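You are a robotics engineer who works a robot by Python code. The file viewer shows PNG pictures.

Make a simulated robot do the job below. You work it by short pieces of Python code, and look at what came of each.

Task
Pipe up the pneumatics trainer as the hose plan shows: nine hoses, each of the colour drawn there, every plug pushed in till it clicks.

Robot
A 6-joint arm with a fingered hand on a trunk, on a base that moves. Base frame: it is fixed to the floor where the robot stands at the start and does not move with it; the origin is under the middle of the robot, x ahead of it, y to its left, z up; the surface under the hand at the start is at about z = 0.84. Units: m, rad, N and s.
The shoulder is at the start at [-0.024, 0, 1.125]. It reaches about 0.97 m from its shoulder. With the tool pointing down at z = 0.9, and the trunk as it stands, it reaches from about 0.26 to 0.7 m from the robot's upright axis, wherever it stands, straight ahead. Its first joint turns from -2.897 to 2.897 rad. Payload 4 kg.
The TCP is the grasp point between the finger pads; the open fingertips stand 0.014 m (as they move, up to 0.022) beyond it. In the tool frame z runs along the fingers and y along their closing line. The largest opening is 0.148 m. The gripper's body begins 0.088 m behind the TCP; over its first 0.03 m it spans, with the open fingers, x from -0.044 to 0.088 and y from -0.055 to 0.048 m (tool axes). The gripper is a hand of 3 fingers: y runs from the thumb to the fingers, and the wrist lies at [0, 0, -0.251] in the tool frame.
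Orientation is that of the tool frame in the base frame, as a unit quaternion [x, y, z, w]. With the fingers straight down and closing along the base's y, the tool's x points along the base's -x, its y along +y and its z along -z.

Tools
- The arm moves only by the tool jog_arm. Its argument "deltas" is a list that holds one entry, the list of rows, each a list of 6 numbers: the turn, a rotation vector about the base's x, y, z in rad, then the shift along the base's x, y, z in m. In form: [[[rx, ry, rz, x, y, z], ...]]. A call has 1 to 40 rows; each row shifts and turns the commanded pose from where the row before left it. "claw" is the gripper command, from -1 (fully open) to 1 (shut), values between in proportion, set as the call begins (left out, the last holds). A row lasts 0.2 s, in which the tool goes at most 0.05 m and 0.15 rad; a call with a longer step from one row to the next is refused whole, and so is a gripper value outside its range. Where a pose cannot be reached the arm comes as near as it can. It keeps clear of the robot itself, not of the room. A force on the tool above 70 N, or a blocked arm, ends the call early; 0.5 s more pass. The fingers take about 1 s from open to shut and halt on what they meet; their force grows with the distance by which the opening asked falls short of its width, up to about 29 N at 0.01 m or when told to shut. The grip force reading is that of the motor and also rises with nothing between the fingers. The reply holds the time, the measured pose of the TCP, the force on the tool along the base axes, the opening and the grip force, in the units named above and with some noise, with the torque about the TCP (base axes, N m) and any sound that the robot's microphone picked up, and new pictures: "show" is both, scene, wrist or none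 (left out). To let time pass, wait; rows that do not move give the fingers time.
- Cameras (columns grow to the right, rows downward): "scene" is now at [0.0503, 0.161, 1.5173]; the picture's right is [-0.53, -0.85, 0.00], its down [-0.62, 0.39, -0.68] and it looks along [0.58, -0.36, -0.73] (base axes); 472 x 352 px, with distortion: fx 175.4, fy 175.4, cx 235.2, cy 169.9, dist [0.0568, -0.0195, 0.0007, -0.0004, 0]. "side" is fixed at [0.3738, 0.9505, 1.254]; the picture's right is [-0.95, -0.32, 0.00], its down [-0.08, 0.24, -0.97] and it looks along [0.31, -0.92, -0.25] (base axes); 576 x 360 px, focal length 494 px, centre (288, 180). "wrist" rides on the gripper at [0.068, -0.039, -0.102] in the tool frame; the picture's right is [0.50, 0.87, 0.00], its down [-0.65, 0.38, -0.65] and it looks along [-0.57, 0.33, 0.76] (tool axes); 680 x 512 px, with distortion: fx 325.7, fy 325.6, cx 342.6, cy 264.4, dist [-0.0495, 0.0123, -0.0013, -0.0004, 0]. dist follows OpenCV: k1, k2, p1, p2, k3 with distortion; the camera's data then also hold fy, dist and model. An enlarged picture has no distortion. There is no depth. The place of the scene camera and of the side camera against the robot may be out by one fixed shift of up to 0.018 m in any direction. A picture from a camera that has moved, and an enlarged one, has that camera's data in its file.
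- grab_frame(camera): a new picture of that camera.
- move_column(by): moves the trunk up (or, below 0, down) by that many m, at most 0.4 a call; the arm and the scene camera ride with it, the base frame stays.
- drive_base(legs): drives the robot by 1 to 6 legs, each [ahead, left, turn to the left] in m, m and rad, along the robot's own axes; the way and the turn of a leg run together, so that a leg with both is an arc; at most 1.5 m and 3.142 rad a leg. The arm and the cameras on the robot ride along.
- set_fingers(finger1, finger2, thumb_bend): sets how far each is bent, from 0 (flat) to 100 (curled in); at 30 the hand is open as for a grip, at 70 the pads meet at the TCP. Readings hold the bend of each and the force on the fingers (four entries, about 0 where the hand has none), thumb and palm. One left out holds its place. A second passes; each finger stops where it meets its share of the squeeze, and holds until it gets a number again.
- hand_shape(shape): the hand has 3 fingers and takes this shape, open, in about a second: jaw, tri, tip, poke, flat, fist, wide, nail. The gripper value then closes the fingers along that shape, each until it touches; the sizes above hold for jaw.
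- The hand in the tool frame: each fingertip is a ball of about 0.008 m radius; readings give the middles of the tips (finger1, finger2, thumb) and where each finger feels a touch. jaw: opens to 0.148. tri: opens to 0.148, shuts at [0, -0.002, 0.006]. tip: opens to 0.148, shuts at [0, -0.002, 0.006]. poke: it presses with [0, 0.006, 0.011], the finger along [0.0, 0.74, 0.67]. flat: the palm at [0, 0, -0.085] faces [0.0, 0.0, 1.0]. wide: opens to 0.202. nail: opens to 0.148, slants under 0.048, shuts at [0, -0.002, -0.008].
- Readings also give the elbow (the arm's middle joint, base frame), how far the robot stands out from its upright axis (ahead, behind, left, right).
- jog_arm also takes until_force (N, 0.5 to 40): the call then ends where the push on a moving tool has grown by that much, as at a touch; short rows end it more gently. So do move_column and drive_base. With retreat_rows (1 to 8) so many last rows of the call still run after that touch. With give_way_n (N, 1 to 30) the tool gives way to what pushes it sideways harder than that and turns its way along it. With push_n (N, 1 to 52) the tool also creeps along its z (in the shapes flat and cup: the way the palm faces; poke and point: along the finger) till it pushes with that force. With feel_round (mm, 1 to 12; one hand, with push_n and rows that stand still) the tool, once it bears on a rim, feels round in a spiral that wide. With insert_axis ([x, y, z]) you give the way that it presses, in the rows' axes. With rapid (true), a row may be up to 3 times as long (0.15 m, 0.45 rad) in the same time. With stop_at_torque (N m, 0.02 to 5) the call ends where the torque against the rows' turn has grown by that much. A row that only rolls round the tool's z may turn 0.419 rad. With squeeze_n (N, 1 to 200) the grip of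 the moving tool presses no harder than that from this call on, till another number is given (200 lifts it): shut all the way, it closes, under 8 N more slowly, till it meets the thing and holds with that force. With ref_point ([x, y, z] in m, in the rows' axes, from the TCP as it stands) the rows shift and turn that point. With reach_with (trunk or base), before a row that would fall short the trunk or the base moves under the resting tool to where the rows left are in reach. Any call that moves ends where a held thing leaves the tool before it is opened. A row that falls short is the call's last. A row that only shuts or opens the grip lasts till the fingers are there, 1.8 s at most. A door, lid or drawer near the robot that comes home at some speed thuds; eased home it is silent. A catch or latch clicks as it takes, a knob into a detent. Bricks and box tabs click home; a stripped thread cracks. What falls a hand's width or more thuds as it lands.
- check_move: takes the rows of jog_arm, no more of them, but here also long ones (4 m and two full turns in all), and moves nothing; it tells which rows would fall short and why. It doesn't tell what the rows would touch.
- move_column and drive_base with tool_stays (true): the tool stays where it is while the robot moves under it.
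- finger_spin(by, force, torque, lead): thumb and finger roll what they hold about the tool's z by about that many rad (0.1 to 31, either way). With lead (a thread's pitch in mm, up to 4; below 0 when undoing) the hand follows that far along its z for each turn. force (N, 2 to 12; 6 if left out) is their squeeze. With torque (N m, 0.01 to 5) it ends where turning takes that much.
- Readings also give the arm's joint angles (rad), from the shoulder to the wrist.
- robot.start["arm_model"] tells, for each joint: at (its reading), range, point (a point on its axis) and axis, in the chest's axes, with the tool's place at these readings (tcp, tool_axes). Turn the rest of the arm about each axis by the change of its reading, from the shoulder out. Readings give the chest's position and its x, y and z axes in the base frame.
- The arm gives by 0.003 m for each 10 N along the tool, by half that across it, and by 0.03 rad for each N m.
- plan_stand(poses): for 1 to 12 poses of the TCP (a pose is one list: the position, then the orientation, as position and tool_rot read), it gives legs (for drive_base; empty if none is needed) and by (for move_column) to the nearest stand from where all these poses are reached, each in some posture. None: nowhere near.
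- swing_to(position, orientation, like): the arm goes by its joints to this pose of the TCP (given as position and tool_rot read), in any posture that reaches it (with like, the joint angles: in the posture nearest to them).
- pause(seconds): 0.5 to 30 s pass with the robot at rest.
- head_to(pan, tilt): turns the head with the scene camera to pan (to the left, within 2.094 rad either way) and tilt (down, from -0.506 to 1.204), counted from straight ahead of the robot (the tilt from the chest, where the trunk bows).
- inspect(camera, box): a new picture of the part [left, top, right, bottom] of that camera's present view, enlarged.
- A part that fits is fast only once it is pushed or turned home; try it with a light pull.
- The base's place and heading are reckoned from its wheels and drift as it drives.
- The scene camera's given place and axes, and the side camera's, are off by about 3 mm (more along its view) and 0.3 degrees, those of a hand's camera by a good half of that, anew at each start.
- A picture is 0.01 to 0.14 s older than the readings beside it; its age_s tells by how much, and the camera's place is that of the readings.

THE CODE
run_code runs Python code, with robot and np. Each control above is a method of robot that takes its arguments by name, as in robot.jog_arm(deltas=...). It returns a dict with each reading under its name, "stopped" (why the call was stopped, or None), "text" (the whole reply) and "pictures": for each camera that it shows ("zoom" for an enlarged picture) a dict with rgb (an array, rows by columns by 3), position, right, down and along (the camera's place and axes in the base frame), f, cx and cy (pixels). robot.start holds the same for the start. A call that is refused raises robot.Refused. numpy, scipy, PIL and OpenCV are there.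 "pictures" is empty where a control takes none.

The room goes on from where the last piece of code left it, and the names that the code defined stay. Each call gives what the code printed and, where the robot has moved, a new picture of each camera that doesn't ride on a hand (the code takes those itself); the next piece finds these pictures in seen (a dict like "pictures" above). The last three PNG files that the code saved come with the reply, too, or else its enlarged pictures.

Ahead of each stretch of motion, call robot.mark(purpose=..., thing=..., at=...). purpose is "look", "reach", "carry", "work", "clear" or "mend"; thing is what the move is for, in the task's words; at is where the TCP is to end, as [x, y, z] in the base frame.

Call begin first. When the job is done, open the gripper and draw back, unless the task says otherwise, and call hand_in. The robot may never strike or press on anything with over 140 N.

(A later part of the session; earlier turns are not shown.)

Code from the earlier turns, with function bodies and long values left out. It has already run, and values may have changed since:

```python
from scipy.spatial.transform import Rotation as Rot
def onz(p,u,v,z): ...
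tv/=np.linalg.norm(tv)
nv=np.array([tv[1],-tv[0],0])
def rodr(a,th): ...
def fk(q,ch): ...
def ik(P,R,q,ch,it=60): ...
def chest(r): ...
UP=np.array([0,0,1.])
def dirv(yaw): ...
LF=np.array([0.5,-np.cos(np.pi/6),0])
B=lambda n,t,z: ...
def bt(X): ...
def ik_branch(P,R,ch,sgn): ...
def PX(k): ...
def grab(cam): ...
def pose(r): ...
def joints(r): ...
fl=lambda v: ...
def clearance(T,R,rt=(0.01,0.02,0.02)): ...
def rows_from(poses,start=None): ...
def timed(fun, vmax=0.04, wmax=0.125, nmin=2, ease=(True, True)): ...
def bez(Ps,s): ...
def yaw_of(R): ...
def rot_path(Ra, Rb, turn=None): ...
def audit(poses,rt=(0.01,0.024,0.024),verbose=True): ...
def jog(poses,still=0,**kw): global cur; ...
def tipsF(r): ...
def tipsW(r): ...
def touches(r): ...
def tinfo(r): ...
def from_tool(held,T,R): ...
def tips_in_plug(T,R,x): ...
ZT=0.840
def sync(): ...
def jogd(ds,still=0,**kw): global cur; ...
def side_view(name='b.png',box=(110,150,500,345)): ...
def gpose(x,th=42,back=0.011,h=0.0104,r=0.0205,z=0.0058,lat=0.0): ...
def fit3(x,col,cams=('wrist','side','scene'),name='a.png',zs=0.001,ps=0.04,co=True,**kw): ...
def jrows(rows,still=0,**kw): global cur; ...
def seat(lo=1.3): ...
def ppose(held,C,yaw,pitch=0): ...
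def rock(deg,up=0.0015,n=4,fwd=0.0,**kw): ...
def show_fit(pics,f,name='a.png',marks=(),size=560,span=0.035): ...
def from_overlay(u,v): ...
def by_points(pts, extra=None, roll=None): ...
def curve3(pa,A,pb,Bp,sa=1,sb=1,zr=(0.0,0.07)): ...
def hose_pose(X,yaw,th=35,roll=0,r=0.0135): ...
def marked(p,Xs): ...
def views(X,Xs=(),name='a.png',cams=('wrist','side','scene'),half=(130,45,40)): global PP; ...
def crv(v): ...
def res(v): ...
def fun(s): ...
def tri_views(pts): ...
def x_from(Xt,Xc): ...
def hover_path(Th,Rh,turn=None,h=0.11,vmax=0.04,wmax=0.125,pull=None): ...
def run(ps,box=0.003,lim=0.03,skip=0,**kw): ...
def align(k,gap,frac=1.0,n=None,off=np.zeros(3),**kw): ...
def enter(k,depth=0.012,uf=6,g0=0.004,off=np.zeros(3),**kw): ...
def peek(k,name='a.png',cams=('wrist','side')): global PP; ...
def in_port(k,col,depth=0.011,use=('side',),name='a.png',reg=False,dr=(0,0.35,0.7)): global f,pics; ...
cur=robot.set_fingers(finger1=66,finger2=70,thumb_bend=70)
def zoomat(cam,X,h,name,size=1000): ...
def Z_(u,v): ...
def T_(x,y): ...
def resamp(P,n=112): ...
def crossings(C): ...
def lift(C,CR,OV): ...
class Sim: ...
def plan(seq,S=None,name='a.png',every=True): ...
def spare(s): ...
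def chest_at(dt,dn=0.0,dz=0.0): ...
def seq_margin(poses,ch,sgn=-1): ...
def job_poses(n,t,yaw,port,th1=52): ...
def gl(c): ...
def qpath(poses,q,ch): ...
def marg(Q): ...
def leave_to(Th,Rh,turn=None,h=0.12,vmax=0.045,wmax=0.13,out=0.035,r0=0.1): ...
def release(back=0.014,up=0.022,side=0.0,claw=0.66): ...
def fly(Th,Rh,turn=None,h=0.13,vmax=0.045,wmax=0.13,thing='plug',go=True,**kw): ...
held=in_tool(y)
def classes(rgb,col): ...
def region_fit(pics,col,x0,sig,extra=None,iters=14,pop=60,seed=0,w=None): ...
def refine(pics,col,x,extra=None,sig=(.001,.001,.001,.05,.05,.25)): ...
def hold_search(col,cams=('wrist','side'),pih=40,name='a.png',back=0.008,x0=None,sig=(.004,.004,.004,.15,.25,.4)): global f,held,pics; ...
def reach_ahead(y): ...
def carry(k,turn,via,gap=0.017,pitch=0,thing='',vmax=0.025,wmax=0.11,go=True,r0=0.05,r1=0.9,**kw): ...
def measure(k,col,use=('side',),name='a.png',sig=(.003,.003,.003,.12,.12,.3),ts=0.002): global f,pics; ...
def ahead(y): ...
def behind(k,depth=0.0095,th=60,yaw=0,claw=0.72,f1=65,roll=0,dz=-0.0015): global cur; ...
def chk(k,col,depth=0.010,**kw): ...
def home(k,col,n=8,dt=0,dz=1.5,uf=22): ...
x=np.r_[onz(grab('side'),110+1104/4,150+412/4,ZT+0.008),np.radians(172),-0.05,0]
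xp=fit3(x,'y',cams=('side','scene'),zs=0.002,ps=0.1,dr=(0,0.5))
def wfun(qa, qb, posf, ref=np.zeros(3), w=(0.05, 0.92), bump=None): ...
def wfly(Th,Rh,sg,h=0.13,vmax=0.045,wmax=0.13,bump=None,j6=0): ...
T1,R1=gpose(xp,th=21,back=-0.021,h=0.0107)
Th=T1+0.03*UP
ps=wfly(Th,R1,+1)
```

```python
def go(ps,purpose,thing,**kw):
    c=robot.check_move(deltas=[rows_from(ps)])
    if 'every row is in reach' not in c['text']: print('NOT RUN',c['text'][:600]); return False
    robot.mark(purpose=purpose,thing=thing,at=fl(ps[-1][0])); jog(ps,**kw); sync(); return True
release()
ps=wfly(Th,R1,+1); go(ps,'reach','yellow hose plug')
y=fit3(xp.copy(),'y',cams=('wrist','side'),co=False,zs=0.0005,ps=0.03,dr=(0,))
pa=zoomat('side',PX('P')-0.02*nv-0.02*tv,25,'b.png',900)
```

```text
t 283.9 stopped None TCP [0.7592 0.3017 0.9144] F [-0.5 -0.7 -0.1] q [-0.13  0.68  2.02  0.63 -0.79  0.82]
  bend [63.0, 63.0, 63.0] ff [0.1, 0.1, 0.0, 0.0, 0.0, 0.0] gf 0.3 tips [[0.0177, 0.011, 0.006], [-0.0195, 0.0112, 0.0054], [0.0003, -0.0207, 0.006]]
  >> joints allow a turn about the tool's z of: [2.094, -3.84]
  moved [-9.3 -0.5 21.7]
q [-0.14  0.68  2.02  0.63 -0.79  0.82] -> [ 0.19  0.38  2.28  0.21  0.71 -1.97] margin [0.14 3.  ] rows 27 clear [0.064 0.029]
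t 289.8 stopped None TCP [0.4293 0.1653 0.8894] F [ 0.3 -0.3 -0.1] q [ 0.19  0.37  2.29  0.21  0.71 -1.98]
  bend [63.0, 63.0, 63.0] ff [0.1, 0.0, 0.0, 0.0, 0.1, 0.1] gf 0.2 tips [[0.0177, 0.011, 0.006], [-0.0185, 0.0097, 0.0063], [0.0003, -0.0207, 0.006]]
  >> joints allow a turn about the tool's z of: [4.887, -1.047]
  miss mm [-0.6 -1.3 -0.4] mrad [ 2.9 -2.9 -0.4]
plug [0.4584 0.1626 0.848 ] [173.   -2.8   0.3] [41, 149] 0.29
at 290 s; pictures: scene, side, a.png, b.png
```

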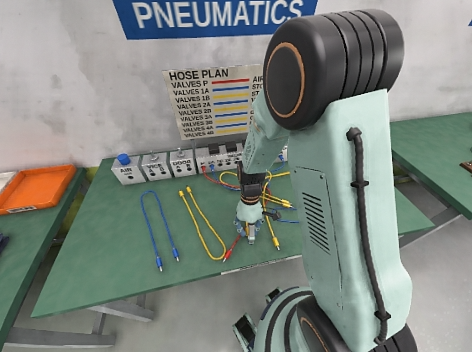

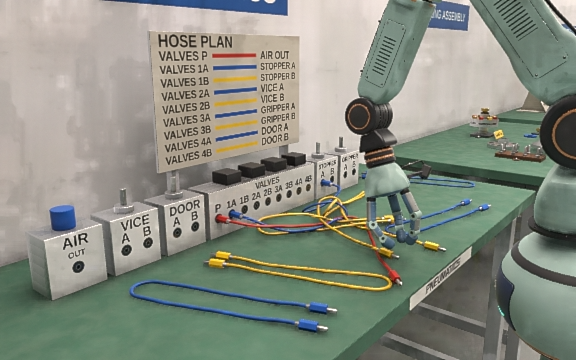

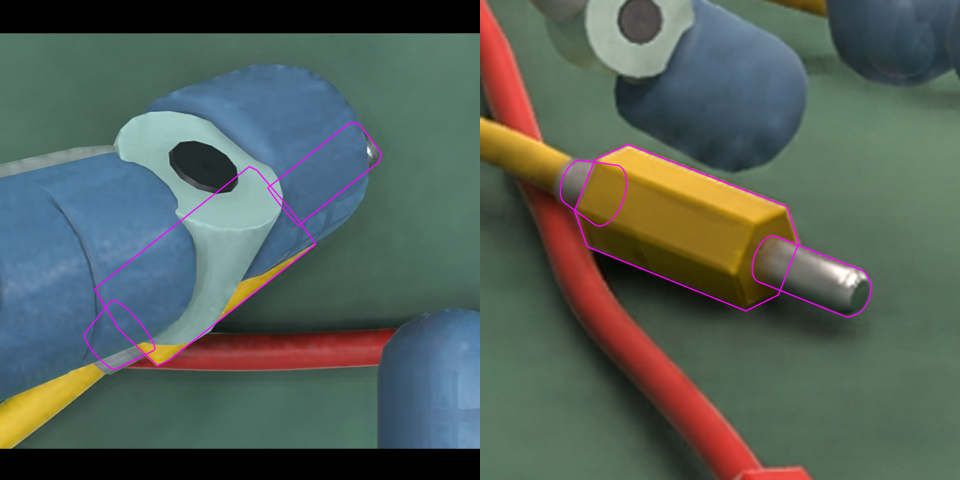

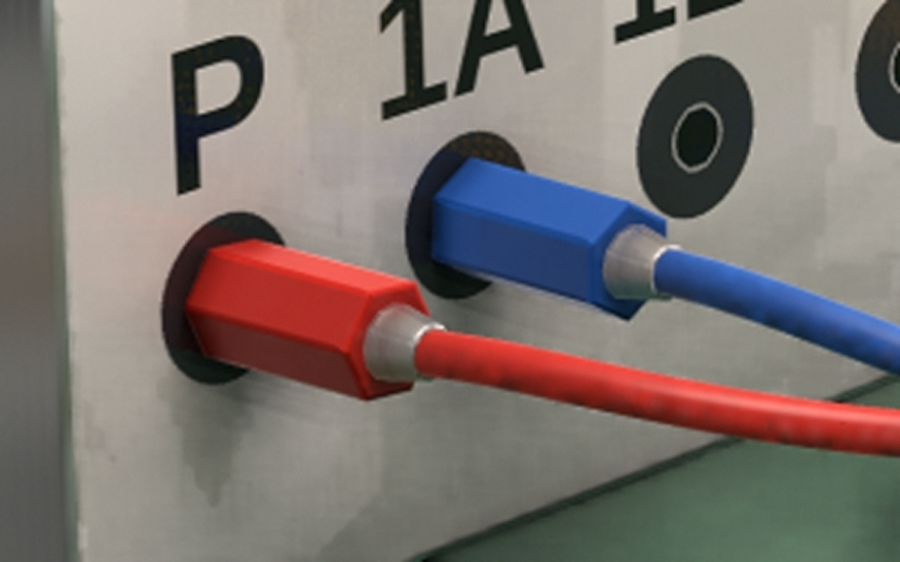

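```python
xp=y.copy(); Ta,Ra=pose(cur)
T1,R1=gpose(xp,th=21,back=-0.021,h=0.0112); T2,_=gpose(xp,th=21,back=0.0085,h=0.0112)
ps=[(Ta+(T1-Ta)*s,R1) for s in (0.45,0.8,0.97)]+[(T1+(T2-T1)*s,R1) for s in (0.05,0.2,0.4,0.6,0.8,0.95,1)]
go(ps,'reach','yellow hose plug'); tinfo(cur)
y=fit3(xp.copy(),'y',cams=('wrist','side'),co=False,zs=0.0008,ps=0.05,dr=(0,),da=(-0.006,-0.003,0,0.003)); print(tips_in_plug(*pose(cur),np.r_[y[:5],0]).round(1).tolist(),((tipsW(cur)[:,2]-ZT)*1e3).round(1))
```

```text
t 292.3 stopped None TCP [0.4589 0.1636 0.8592] F [0.2 0.2 0.9] q [ 0.21  0.49  2.19  0.19  0.7  -1.99]
  bend [63.0, 63.0, 63.0] ff [0.0, 0.0, 0.1, 0.1, 0.0, 0.0] gf 0.1 tips [[0.0177, 0.011, 0.006], [-0.0181, 0.0107, 0.0062], [0.0003, -0.0207, 0.006]]
  >> joints allow a turn about the tool's z of: [4.887, -1.047]
  miss mm [-0.5  1.1 -1.1] mrad [-1.2 -1.8 -0.4]
plug [0.4604 0.1636 0.8479] [173.8  -1.2  -2.4] [127, 106] 0.35
[[22.0, 0.0, 14.8], [-7.2, -17.3, 3.5], [-6.6, 19.1, 3.8]] [22.7 11.4 11.7]
at 292 s; pictures: scene, side, a.png
```

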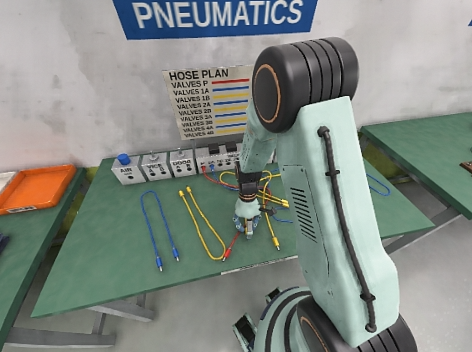

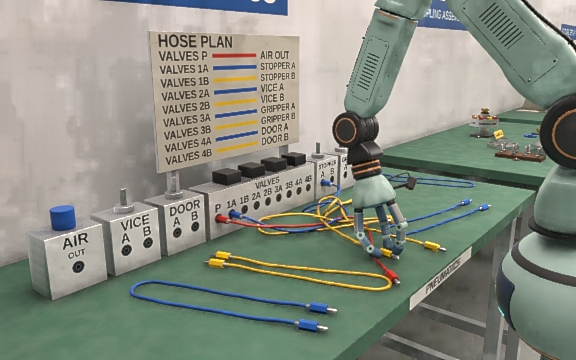

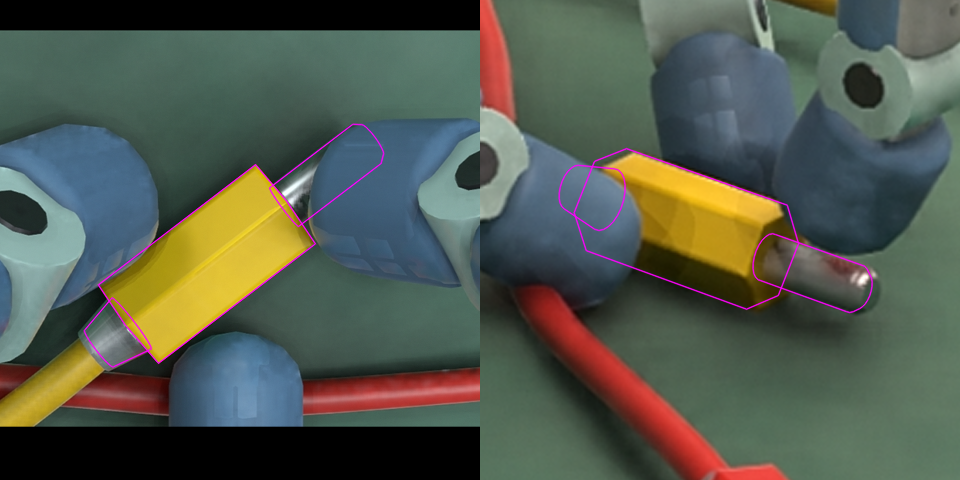

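```python
def press_pinch(x,col,back=0.0082,h=0.0099,th=14,r=0.0205,cams=('wrist','side'),auto=True,lat=0.0):
    Tg,Rg=gpose(x,th=th,back=back,h=h,r=r,lat=lat); Ta,Ra=pose(cur); rp=rot_path(Ra,Rg); d=np.linalg.norm(Tg-Ta)
    if d>0.012: ps=timed(lambda s:(bez([Ta,Tg+0.015*UP,Tg+0.008*UP,Tg],s),rp(min(1,s/0.7))),vmax=0.013,nmin=3)
    else: ps=[(Ta+(Tg-Ta)*s,rp(s)) for s in (0.45,0.85,1)]
    robot.mark(purpose='reach',thing={'r':'red','y':'yellow','b':'blue'}[col]+' hose plug',at=fl(Tg)); jog(ps); sync(); tinfo(cur)
    x=x.copy(); x[4]=-0.2; x[2]=ZT+0.0098
    y=fit3(x,col,cams=cams,co=False,zs=0.001,ps=0.1,dr=(0,),da=(0,)); tp=tips_in_plug(*pose(cur),np.r_[y[:5],0]); print(tp.round(1).tolist(),((tipsW(cur)[:,2]-ZT)*1e3).round(1))
    good=y[4]<-0.14 and abs(tp[1:,2].mean())<1.6 and abs(tp[1:,1].mean())<2.2 and -12.5<tp[1:,0].mean()<-6 and 0.5<cur['finger forces'][0]<6
    if good and auto:
        jog([],still=3,claw=0.86,squeeze_n=3); tinfo(cur); sync(); print(tips_in_plug(*pose(cur),np.r_[y[:5],0]).round(1).tolist(),((tipsW(cur)[:,2]-ZT)*1e3).round(1))
    else: print('NOT CLOSED')
    return y
xp=y.copy(); y=press_pinch(xp,'y')
```

```text
t 293.3 stopped None TCP [0.4591 0.1658 0.8592] F [-1.2  0.3  4.1] q [ 0.18  0.44  2.27  0.18  0.54 -1.97]
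  bend [63.0, 64.0, 63.0] ff [1.4, 0.1, 0.1, 0.0, 0.2, 0.0] gf 0.0 tips [[0.0177, 0.011, 0.006], [-0.0159, 0.0103, 0.0066], [-0.0003, -0.02, 0.006]]
  >> touch: [[0.0165, 0.0086, 0.0157], -, -]
  >> joints allow a turn about the tool's z of: [4.887, -1.047]
  miss mm [-1.   2.1  1.2] mrad [-0.1  4.2 -3.3]
  touch f1 [18.6  0.8 15.7] h 6.3
plug [0.459  0.1625 0.8499] [171.3 -12.5   2.2] [119, 76] 0.31
[[22.0, -1.8, 6.3], [-5.7, -19.2, -1.5], [-8.9, 14.8, -1.3]] [16.3  8.4  8.7]
NOT CLOSED
at 293 s; pictures: scene, side, a.png
```

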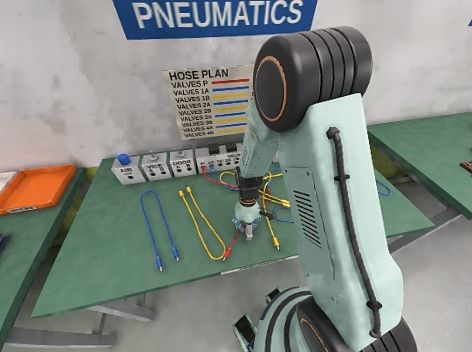

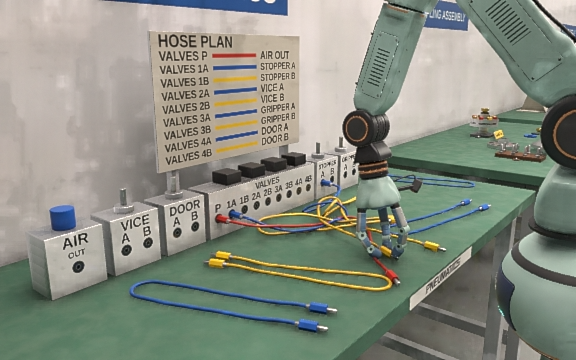

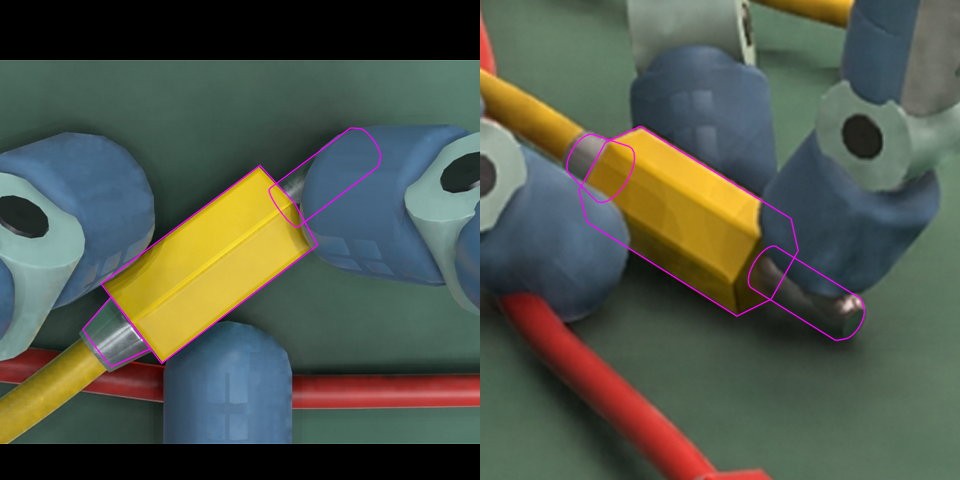

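```python
xp=y.copy(); l=bt(np.cross(UP,dirv(xp[3])))
jogd([tuple(1.5*l+[0,0,0.7])])
jog([],still=3,claw=0.86,squeeze_n=3); tinfo(cur); sync()
y=fit3(xp.copy(),'y',cams=('wrist','side'),co=False,zs=0.001,ps=0.1,dr=(0,),da=(0,)); print(tips_in_plug(*pose(cur),np.r_[y[:5],0]).round(1).tolist(),((tipsW(cur)[:,2]-ZT)*1e3).round(1))
```

```text
t 293.8 stopped None TCP [0.458  0.1624 0.8598] F [-1.6  1.   3.6] q [ 0.18  0.44  2.28  0.18  0.54 -1.98]
  bend [63.0, 63.0, 63.0] ff [2.4, 0.1, 0.0, 0.1, 0.3, 0.1] gf 0.1 tips [[0.0175, 0.011, 0.0055], [-0.0178, 0.0107, 0.0066], [-0.0003, -0.02, 0.006]]
  >> touch: [[0.0179, 0.0098, 0.0154], -, -]
  >> joints allow a turn about the tool's z of: [4.887, -1.047]
  touch f1 [20.4  0.5 15.4] h 9.9
  moved [-0.1 -1.9  0.9]
t 294.8 stopped None TCP [0.4588 0.163  0.8592] F [-2.5  0.1  5. ] q [ 0.18  0.44  2.27  0.18  0.55 -1.97]
  bend [63.0, 65.0, 66.0] ff [7.5, 2.6, 0.0, 0.0, 2.9, 0.1] gf 2.8 tips [[0.0165, 0.0098, 0.0071], [-0.0144, 0.0084, 0.0059], [-0.0003, -0.016, 0.0055]]
  >> mean force: [-1.38, 1.18, 5.26]
  >> touch: [[0.016, 0.0091, 0.0162], [-0.0108, 0.0025, 0.0053], [-0.0027, -0.0114, 0.0053]]
  >> joints allow a turn about the tool's z of: [4.887, -1.047]
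  touch f1 [18.4  0.1 16.2] h 8.1
  touch f2 [-8.1 -7.6  5.3] h 12.0
  touch th [-8.   8.5  5.3] h 12.1
plug [0.4596 0.1619 0.85  ] [172.8 -13.7   0.9] [89, 77] 0.26
[[21.8, 0.3, 6.4], [-4.9, -14.3, 0.7], [-5.4, 13.9, 1.1]] [16.4 10.7 11.2]
at 295 s; pictures: scene, side, a.png
```

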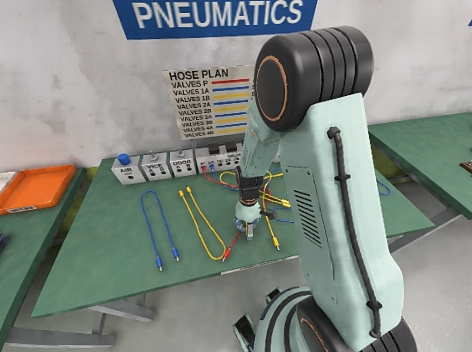

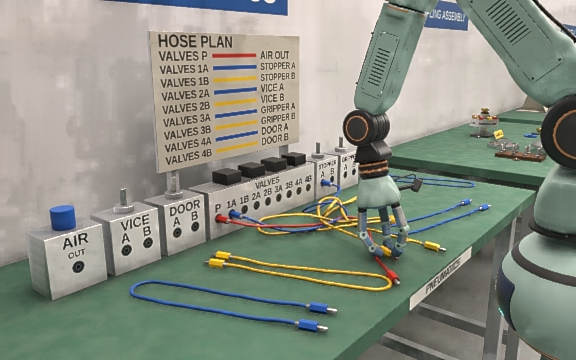

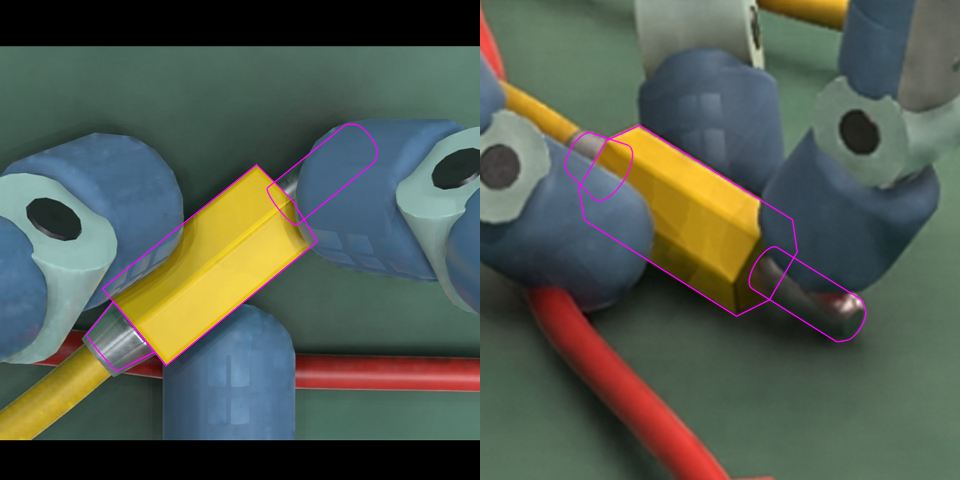

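```python
xp=y.copy(); Tg,Rg=gpose(xp,th=12.6,back=0.0130,h=0.0103,r=0.023); Ta,Ra=pose(cur); rp=rot_path(Ra,Rg); print(bt(Tg-Ta)*1e3)
robot.mark(purpose='reach',thing='yellow hose plug',at=fl(Tg))
jog([(Ta+0.0005*UP,Ra),(Ta+0.6*(Tg-Ta)+0.0005*UP,rp(0.6)),(Tg,Rg)],claw=0.6); sync(); tinfo(cur)
y=fit3(xp.copy(),'y',cams=('wrist','side'),co=False,zs=0.001,ps=0.1,dr=(0,),da=(0,)); print(tips_in_plug(*pose(cur),np.r_[y[:5],0]).round(1).tolist(),((tipsW(cur)[:,2]-ZT)*1e3).round(1))
```

```text
[ 4.4766 -0.2968 -0.0271]
t 297.2 stopped None TCP [0.4624 0.1636 0.8589] F [-3.   0.5  4.4] q [ 0.18  0.42  2.29  0.18  0.51 -1.96]
  bend [62.0, 62.0, 62.0] ff [0.5, 0.0, 0.0, 0.0, 0.0, 0.0] gf 0.1 tips [[0.02, 0.0126, 0.0051], [-0.0203, 0.0126, 0.0055], [0.0001, -0.0237, 0.006]]
  >> touch: [[0.0191, 0.0115, 0.0149], -, -]
  >> joints allow a turn about the tool's z of: [4.887, -1.047]
  miss mm [-0.2  2.1  0.4] mrad [-1.3 -7.2  3.3]
  touch f1 [22.3 -0.4 14.9] h 9.0
plug [0.4624 0.1642 0.8492] [175.1  -3.9  -2.5] [127, 95] 0.38
[[23.1, -1.1, 9.7], [-11.6, -19.9, 2.0], [-10.4, 21.7, 1.4]] [19.  11.3 10.6]
at 298 s; pictures: scene, side, a.png
```

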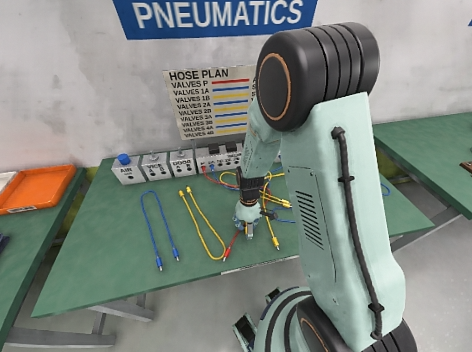

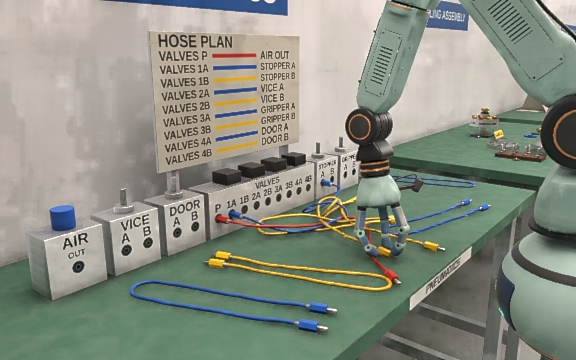

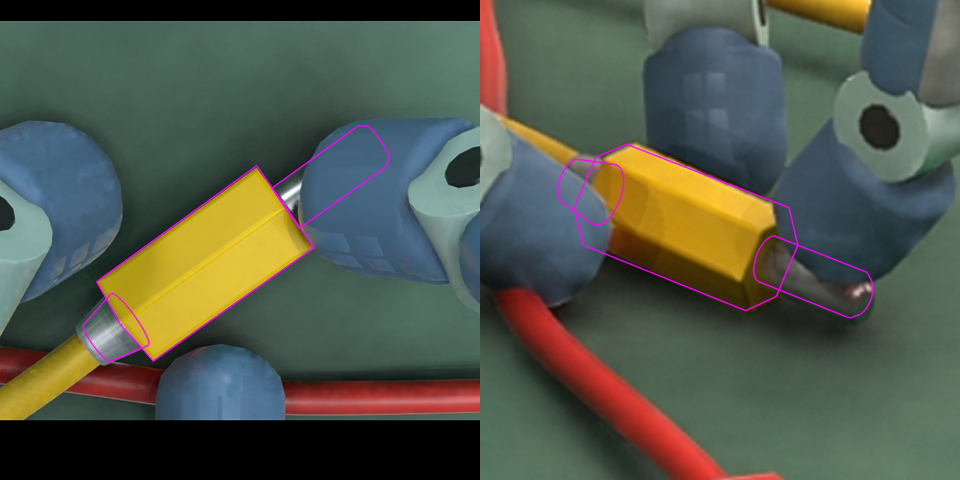

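```python
xp=y.copy(); Ta,Ra=pose(cur); a=dirv(xp[3]); l=np.cross(UP,a); P=tipsW(cur)[1:].mean(0); Q=rodr(l,np.radians(3.2))
jog([(P+Q@(Ta-P)-0.001*a-0.0006*l,Q@Ra)]); sync(); tinfo(cur)
x=xp.copy(); x[4]=-0.2; x[2]=ZT+0.0098
y=fit3(x,'y',cams=('wrist','side'),co=False,zs=0.001,ps=0.1,dr=(0,),da=(0,)); tp=tips_in_plug(*pose(cur),np.r_[y[:5],0]); print(tp.round(1).tolist(),((tipsW(cur)[:,2]-ZT)*1e3).round(1))
if y[4]<-0.16 and abs(tp[1:,2].mean())<1.6:
    jog([],still=4,claw=0.86,squeeze_n=3); tinfo(cur); sync()
    y=fit3(y.copy(),'y',cams=('wrist','side'),co=False,zs=0.001,ps=0.1,dr=(0,),da=(0,)); print(tips_in_plug(*pose(cur),np.r_[y[:5],0]).round(1).tolist(),((tipsW(cur)[:,2]-ZT)*1e3).round(1))
```

```text
t 298.8 stopped None TCP [0.4637 0.1633 0.8592] F [-2.7  0.8  7.3] q [ 0.17  0.4   2.33  0.18  0.44 -1.95]
  bend [62.0, 61.0, 62.0] ff [4.7, 0.1, 0.0, 0.0, 0.0, 0.0] gf 0.0 tips [[0.02, 0.0126, 0.0051], [-0.022, 0.0103, 0.0057], [0.0001, -0.0237, 0.006]]
  >> touch: [[0.0182, 0.0115, 0.0151], -, -]
  >> joints allow a turn about the tool's z of: [4.887, -1.047]
  miss mm [-0.2 -0.6  0.8] mrad [ 2.6  2.5 -1.4]
  touch f1 [21.5 -0.9 15.1] h 7.9
plug [0.4625 0.163  0.8507] [172.5 -13.3   1.8] [130, 97] 0.38
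[[22.7, -1.2, 7.4], [-14.2, -20.5, 1.1], [-12.3, 20.0, 0.9]] [18.1 11.7 11.6]
t 300.1 stopped None TCP [0.4625 0.1636 0.8618] F [-3.8 -0.2 10.3] q [ 0.18  0.4   2.33  0.18  0.45 -1.95]
  bend [62.0, 66.0, 66.0] ff [10.7, 2.3, 0.0, 0.1, 2.9, 0.0] gf 2.5 tips [[0.0178, 0.0102, 0.0076], [-0.014, 0.0089, 0.0046], [-0.0001, -0.0166, 0.0052]]
  >> mean force: [-3.29, 1.54, 9.82]
  >> touch: [[0.0173, 0.0094, 0.016], [-0.012, 0.0036, 0.0085], [-0.0032, -0.0109, 0.0086]]
  >> joints allow a turn about the tool's z of: [4.887, -1.047]
  touch f1 [19.7  0.5 16. ] h 9.3
  touch f2 [-8.6 -9.1  8.5] h 12.0
  touch th [-8.2  7.8  8.6] h 11.9
plug [0.4619 0.1644 0.8511] [173.3 -13.1  -2.5] [74, 76] 0.28
[[20.9, 0.4, 5.9], [-7.5, -14.1, 4.2], [-7.8, 14.9, 3.4]] [16.9 15.3 14.4]
at 300 s; pictures: scene, side, a.png
```

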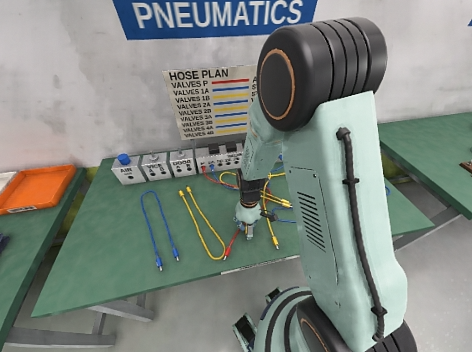

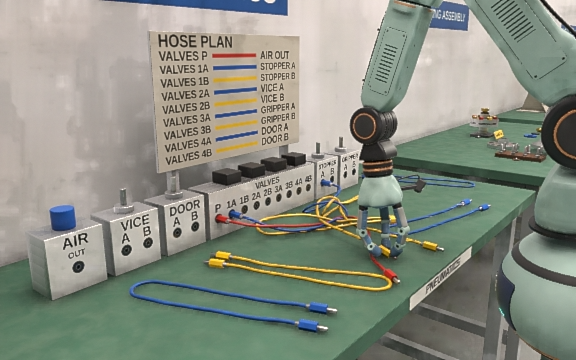

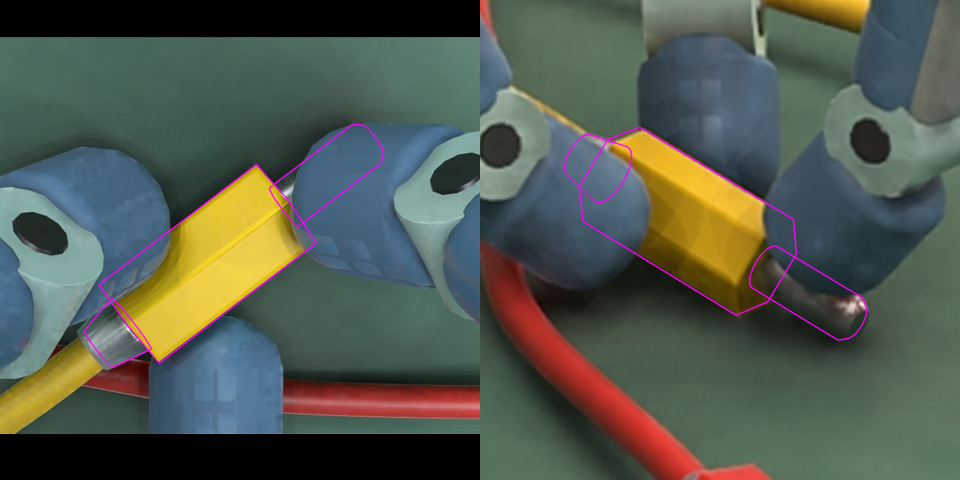

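```python
xp=y.copy(); Ta,Ra=pose(cur); a=dirv(xp[3]); l=np.cross(UP,a); P=tipsW(cur)[0]; Q=rodr(l,np.radians(-5.0))
jrows([[0]*6],claw=0.70)
Tb=P+Q@(Ta-P); jog([(pose(cur)[0]+(Tb-Ta)+0.0005*UP,Q@pose(cur)[1])]); sync(); tinfo(cur)
y=fit3(xp.copy(),'y',cams=('wrist','side'),co=False,zs=0.001,ps=0.1,dr=(0,),da=(0,)); tp=tips_in_plug(*pose(cur),np.r_[y[:5],0]); print(tp.round(1).tolist(),((tipsW(cur)[:,2]-ZT)*1e3).round(1))
```

```text
t 302.1 stopped None TCP [0.4623 0.164  0.8621] F [0.4 0.  0.3] q [ 0.18  0.4   2.33  0.18  0.46 -1.96]
  bend [65.0, 65.0, 64.0] ff [0.1, 0.0, 0.1, 0.1, 0.1, 0.1] gf 0.1 tips [[0.0157, 0.0093, 0.006], [-0.015, 0.0095, 0.0048], [-0.0001, -0.0178, 0.0056]]
  >> mean force: [-0.17, 0.09, 0.46]
  >> joints allow a turn about the tool's z of: [4.887, -1.047]
  moved [ 0.3 -0.6  1.3]
t 302.8 stopped None TCP [0.4648 0.1634 0.8586] F [-1.  -0.1  6.7] q [ 0.19  0.44  2.26  0.18  0.55 -1.97]
  bend [64.0, 65.0, 64.0] ff [6.3, 0.0, 0.0, 0.1, 0.0, 0.0] gf 0.1 tips [[0.0171, 0.0106, 0.0064], [-0.016, 0.0099, 0.0055], [0.0004, -0.0186, 0.0058]]
  >> touch: [[0.0149, 0.0097, 0.0143], -, -]
  >> joints allow a turn about the tool's z of: [4.887, -1.047]
  miss mm [ 1.9  0.2 -2.4] mrad [-4.2 -8.9 -2.1]
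  touch f1 [17.8 -1.  14.3] h 9.1
plug [0.4647 0.1636 0.8508] [170.3 -12.9   2.1] [80, 89] 0.36
[[20.7, 0.3, 6.6], [-6.9, -17.0, 0.3], [-8.4, 15.9, 0.0]] [17.3 11.1 10.8]
at 303 s; pictures: scene, side, a.png
```

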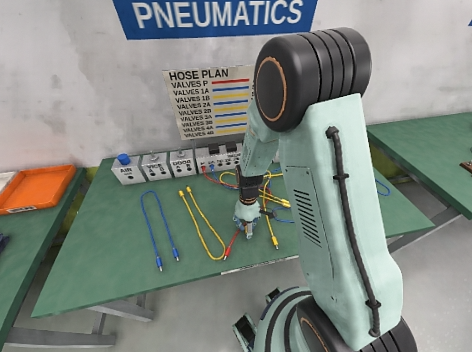

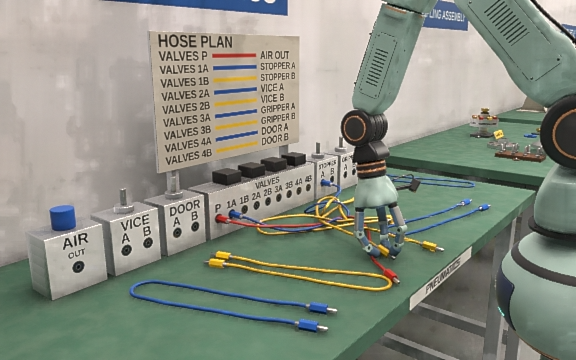

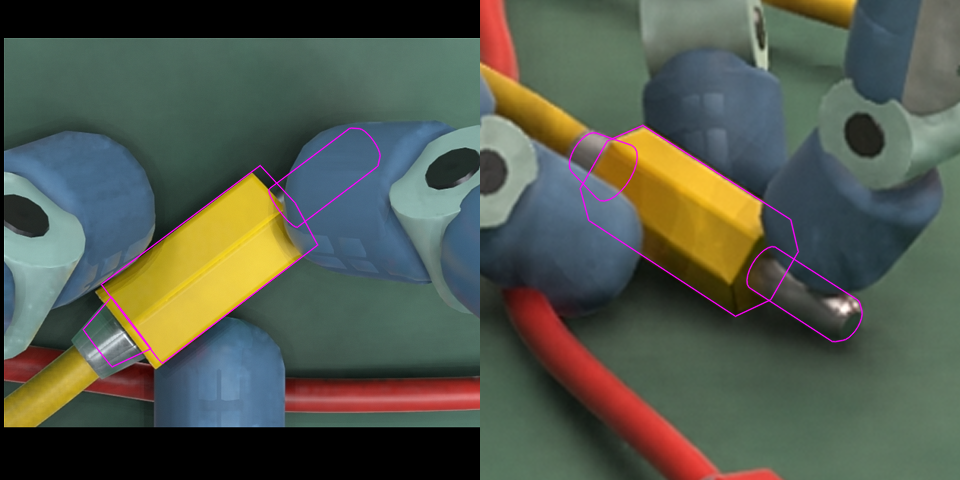

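```python
xp=y.copy()
jogd([(0,0,0.6)])
jog([],still=3,claw=0.86,squeeze_n=3); tinfo(cur); sync()
tc=touches(cur)
if tc[1] is not None and tc[2] is not None and max(tc[1][2],tc[2][2])<0.0072:
    robot.mark(purpose='reach',thing='yellow hose plug',at=fl(pose(cur)[0])); rock(36,up=0.0015,n=6); y=hold_search('y',pih=48,back=0.005)
```

```text
t 303.2 stopped None TCP [0.4644 0.1634 0.8585] F [-1.   0.6  6.5] q [ 0.19  0.44  2.26  0.18  0.56 -1.97]
  bend [64.0, 65.0, 64.0] ff [6.5, 0.0, 0.0, 0.0, 0.1, 0.0] gf 0.1 tips [[0.0171, 0.0106, 0.0064], [-0.016, 0.0099, 0.0055], [0.0004, -0.0186, 0.0058]]
  >> touch: [[0.015, 0.0102, 0.0141], -, -]
  >> joints allow a turn about the tool's z of: [4.887, -1.047]
  touch f1 [18.1 -1.3 14.1] h 9.3
  moved [-0.1  0.  -0. ]
t 304.4 stopped None TCP [0.4643 0.1634 0.8581] F [-1.1 -0.3  4.4] q [ 0.19  0.45  2.26  0.18  0.55 -1.97]
  bend [64.0, 66.0, 65.0] ff [5.1, 1.9, 0.1, 0.0, 3.0, 0.0] gf 3.2 tips [[0.0173, 0.0098, 0.0047], [-0.0139, 0.0098, 0.0062], [-0.0004, -0.0159, 0.0059]]
  >> mean force: [-0.86, -0.29, 5.25]
  >> touch: [[0.015, 0.0096, 0.0135], [-0.0104, 0.0026, 0.0047], [-0.0035, -0.0134, 0.0076]]
  >> joints allow a turn about the tool's z of: [4.887, -1.047]
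  touch f1 [17.8 -0.8 13.5] h 9.4
  touch f2 [-7.7 -7.5  4.7] h 11.7
  touch th [-9.7  9.9  7.6] h 8.3
at 304 s; pictures: scene, side
```

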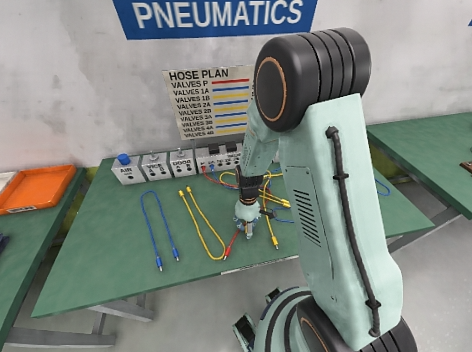

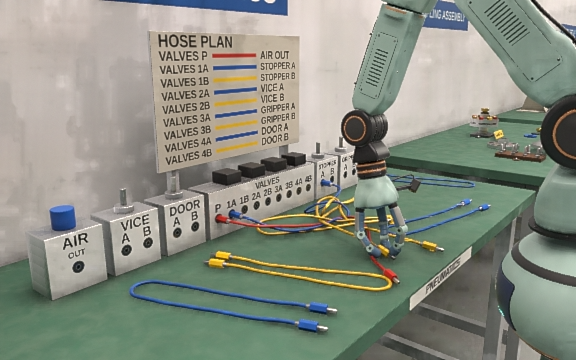

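```python
def rock(deg,up=0.002,n=6,yaw=0.0,**kw):
    T,R=pose(cur); P=tipsW(cur)[1:].mean(0); l=R@LF; l[2]=0; l/=np.linalg.norm(l); ps=[]
    for s in np.arange(1,n+1)/n:
        Q=rodr(UP,np.radians(yaw)*s*s)@rodr(l,-np.radians(deg)*s); ps.append((P+Q@(T-P)+up*UP*min(1,2*s),Q@R))
    audit(ps); jog(ps,**kw); tinfo(cur); sync(); print(tipsF(cur).round(1).tolist(),'h',((tipsW(cur)[:,2]-ZT)*1e3).round(1))
robot.mark(purpose='reach',thing='yellow hose plug',at=fl(pose(cur)[0])); rock(38); y=hold_search('y',pih=48,back=0.005); ahead(y)
```

```text
audit {'n': 6.0, 'err': 0.0, 'lim': 0.4, 'j5': 0.704, 'dq': 0.152, 'box': 0.092, 'table': -0.001} q_end [ 0.26  0.83  1.72  0.2   1.37 -2.02]
t 306.1 stopped None TCP [0.4698 0.1619 0.862 ] F [-0.1 -0.  -0.1] q [ 0.26  0.83  1.73  0.2   1.35 -2.03]
  bend [66.0, 66.0, 65.0] ff [0.0, 2.3, 0.0, 0.0, 2.1, 0.1] gf 2.2 tips [[0.0122, 0.0072, 0.0052], [-0.0132, 0.0097, 0.0053], [-0.0004, -0.0159, 0.0059]]
  >> touch: [-, [-0.0093, 0.0046, 0.0039], [-0.002, -0.0103, 0.0044]]
  >> joints allow a turn about the tool's z of: [4.887, -0.873]
  miss mm [-1.3 -0.9 -0.3] mrad [ 4.5 -7.4  0.7]
  touch f2 [-5.8 -8.6  3.9] h 15.1
  touch th [-6.9  7.9  4.4] h 13.8
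[[14.2, -0.1, 5.2], [-6.6, -15.0, 5.3], [-8.3, 13.6, 5.9]] h [29.2 12.9 11.1]
region [0.4661 0.164  0.8549] [173.1   8.3   1. ] 595
plug [0.4667 0.1637 0.8548] [172.1   7.5  -4.9] [96, 86] 0.38
held c [-2.7  0.2  7. ] pitch-in-hand 45.6 yaw -0.9
   f2 touch in plug [-4.2 -8.9  0.1] tip [ -3.7 -15.3  -1.4]
   th touch in plug [-4.9  7.6 -1.1] tip [-4.9 13.3 -3.2]
room for the stem mm [np.float64(5.1), np.float64(5.3), np.float64(24.0), np.float64(38.1), np.float64(25.4), np.float64(39.9)]
at 306 s; pictures: scene, side, a.png
```

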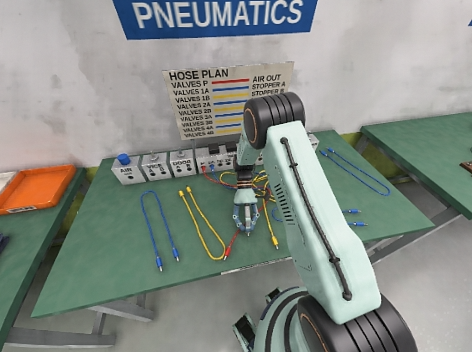

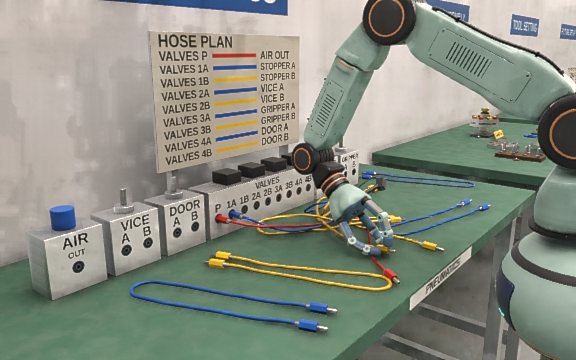

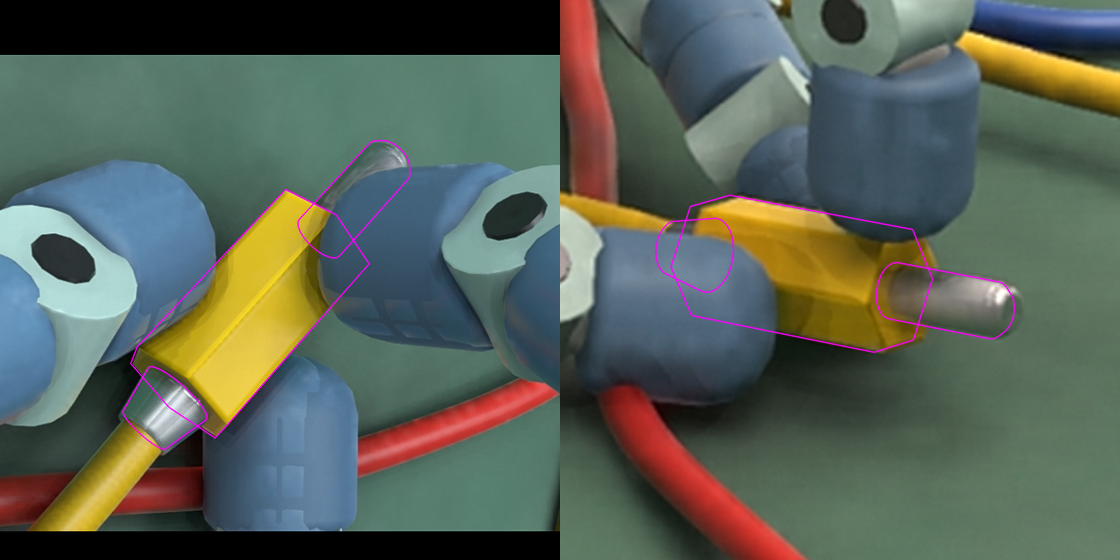

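```python
jogd([(0,0,1),(0,0,1),(0,0,1)],still=1,claw=0.94,squeeze_n=3); print(tipsF(cur).round(1).tolist()); y=hold_search('y',pih=36,back=0.004); ahead(y)
```

```text
t 306.9 stopped None TCP [0.4703 0.1625 0.8642] F [ 0.7  0.2 -0.2] q [ 0.26  0.82  1.74  0.2   1.36 -2.03]
  bend [66.0, 66.0, 65.0] ff [0.1, 2.1, 0.0, 0.0, 2.1, 0.1] gf 2.5 tips [[0.0122, 0.0072, 0.0052], [-0.0132, 0.0097, 0.0053], [-0.0004, -0.0167, 0.006]]
  >> touch: [-, [-0.0092, 0.004, 0.0046], [-0.0024, -0.0109, 0.0038]]
  >> joints allow a turn about the tool's z of: [4.887, -0.873]
  touch f2 [-6.  -8.1  4.6] h 16.7
  touch th [-7.5  8.2  3.8] h 15.9
  moved [ 1.9 -1.4  2. ]
[[14.2, -0.1, 5.2], [-6.6, -15.0, 5.3], [-8.7, 14.3, 6.0]]
region [0.4674 0.1629 0.8561] [174.6   8.5  -0.1] 582
plug [0.4684 0.1627 0.8564] [172.3   6.6  -5.5] [101, 78] 0.36
held c [-3.  -0.2  7.5] pitch-in-hand 44.9 yaw -0.6
   f2 touch in plug [-4.1 -8.  -0. ] tip [ -4.  -14.9  -1. ]
   th touch in plug [-5.9  8.3 -0.6] tip [-5.3 14.3 -3. ]
room for the stem mm [np.float64(5.7), np.float64(5.9), np.float64(24.3), np.float64(38.4), np.float64(25.8), np.float64(40.3)]
at 307 s; pictures: scene, side, a.png
```

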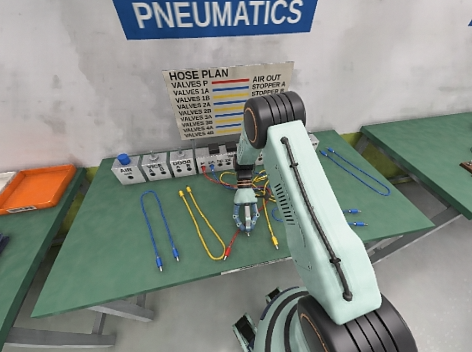

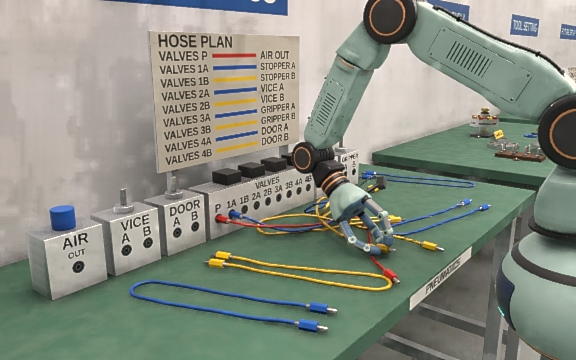

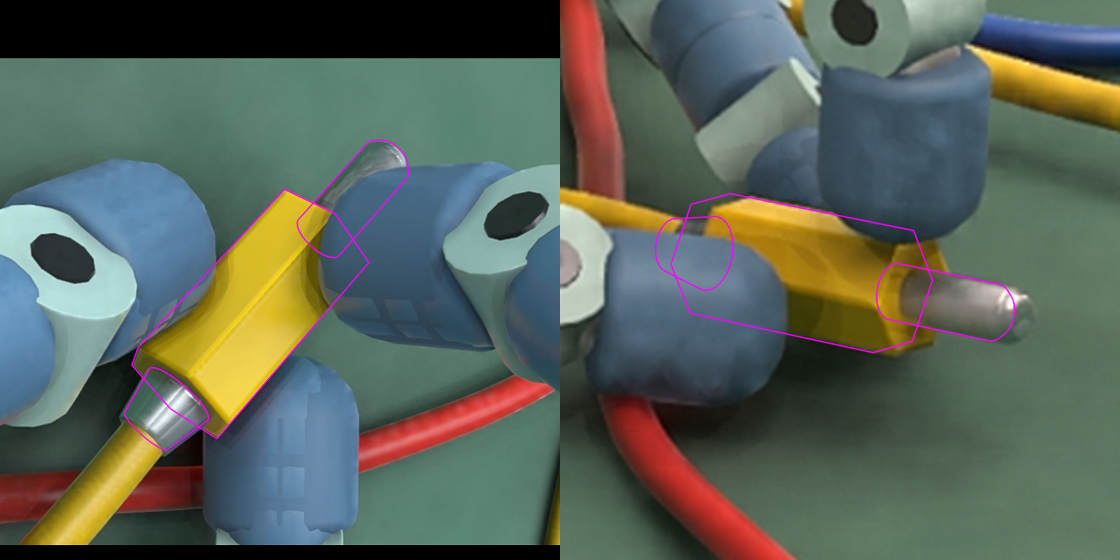

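```python
def wcarry(k,via,sg=-1,gap=0.017,pitch=0,bump=None,vmax=0.025,wmax=0.11,w=(0.08,0.88),roll=0,yaw=0):
    Ta,Ra=pose(cur); ch=chest(cur); qa=ik(Ta,Ra,joints(cur),ch)[0]; Ca=Ta+Ra@held[0]; Cb=PX(k)-nv*(gap+0.030); Tb,Rb=ppose(held,Cb,yaw,pitch); Rb=rodr(nv,np.radians(roll))@Rb; Tb=Cb-Rb@held[0]
    qb=ik_branch(Tb,Rb,ch,sg); ctrl=[Ca]+[B(*v) for v in via]+[Cb-0.022*nv+0.006*UP,Cb]
    fun,Q=wfun(qa,qb,lambda s:bez(ctrl,s),ref=held[0],bump=bump,w=w); ps=timed(fun,vmax=vmax,wmax=wmax); ps[-1]=(Tb,Rb)
    print('q',qa.round(2),'->',qb.round(2),'margin',np.round(marg(Q),2),'rows',len(ps),'clear',np.round(np.min([clearance(*p,(0.014,0.016,0.016)) for p in ps[2:]],0),3))
    for p in ps[::3]:
        x=from_tool(held,*p); print('  ',bt(x[:3]).round(3),np.degrees(x[3:]).round())
    return ps
via=[(0.468,0.17,0.94),(0.55,0.26,0.97),(0.69,0.23,0.95)]
ps=wcarry('1B',via); ps=wcarry('1B',via,bump=(0.9,0.25,0))
```

```text
q [ 0.27  0.83  1.72  0.2   1.36 -2.03] -> [ 0.08  0.61  2.03  0.46 -0.43  0.83] margin [0.45 3.  ] rows 34 clear [0.024 0.032]
   [0.469 0.165 0.869] [173.   6.  -6.]
   [0.487 0.182 0.909] [165.  -7.  -1.]
   [0.51  0.196 0.927] [152. -19.   2.]
   [0.537 0.208 0.937] [136. -29.  -0.]
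   [0.564 0.217 0.941] [115. -35.  -6.]
   [0.592 0.223 0.942] [ 93. -36. -13.]
   [0.621 0.226 0.94 ] [ 72. -33. -19.]
   [0.649 0.227 0.934] [ 53. -27. -22.]
   [0.677 0.227 0.926] [ 36. -19. -21.]
   [0.704 0.225 0.915] [ 21. -11. -17.]
   [0.731 0.221 0.901] [ 6. -3. -9.]
   [0.759 0.218 0.885] [-0.  0. -5.]
q [ 0.27  0.83  1.72  0.2   1.36 -2.03] -> [ 0.08  0.61  2.03  0.46 -0.43  0.83] margin [0.41 3.  ] rows 35 clear [0.024 0.032]
   [0.469 0.164 0.868] [173.   6.  -6.]
   [0.48  0.177 0.9  ] [160.   2.  -5.]
   [0.492 0.185 0.914] [142.   0.  -3.]
   [0.505 0.194 0.924] [124.  -0.  -0.]
   [0.521 0.201 0.931] [106.  -0.   4.]
   [0.538 0.209 0.937] [88. -2.  9.]
   [0.559 0.215 0.941] [71. -5. 14.]
   [0.585 0.221 0.942] [ 54. -10.  18.]
   [0.618 0.226 0.94 ] [ 37. -17.  17.]
   [0.66  0.227 0.931] [ 19. -21.   9.]
   [0.707 0.224 0.914] [  4. -13.  -3.]
   [0.753 0.218 0.888] [ 0. -0. -5.]
at 307 s; pictures: none, as the robot has not moved
```

```python
robot.mark(purpose='carry',thing='yellow hose plug to VALVES 1B',at=fl(pose(cur)[0]+0.012*UP))
jogd([(0,0,1),(0,0,3),(0,1,8)],squeeze_n=8); print(tipsF(cur).round(1).tolist())
ff=cur['finger forces']
if ff[1]>3 and ff[4]>3:
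    ps=wcarry('1B',via,bump=(0.6,0.15,0))
    if go(ps,'carry','yellow hose plug to VALVES 1B'): tinfo(cur); print(tipsF(cur).round(1).tolist()); measure('1B','y'); ahead(from_tool(held,*pose(cur)))
side_view('b.png')
```

```text
t 308.0 stopped None TCP [0.4695 0.1639 0.8743] F [-0.6 -0.4 -0.5] q [ 0.26  0.8   1.74  0.2   1.37 -2.03]
  bend [68.0, 66.0, 66.0] ff [0.3, 3.1, 0.0, 0.0, 3.0, 0.0] gf 3.9 tips [[0.0117, 0.0071, 0.0043], [-0.0125, 0.0096, 0.0049], [-0.0007, -0.0163, 0.0062]]
  >> touch: [-, [-0.0078, 0.0046, 0.0043], [-0.0023, -0.0097, 0.0051]]
  >> joints allow a turn about the tool's z of: [4.887, -0.873]
  touch f2 [-4.5 -7.9  4.3] h 28.2
  touch th [-6.8  7.3  5.1] h 25.7
  moved [-0.5  1.7 12.3]
[[13.7, -0.3, 4.3], [-6.0, -14.6, 4.9], [-8.8, 13.8, 6.2]]
at 308 s; pictures: scene, side, b.png
```

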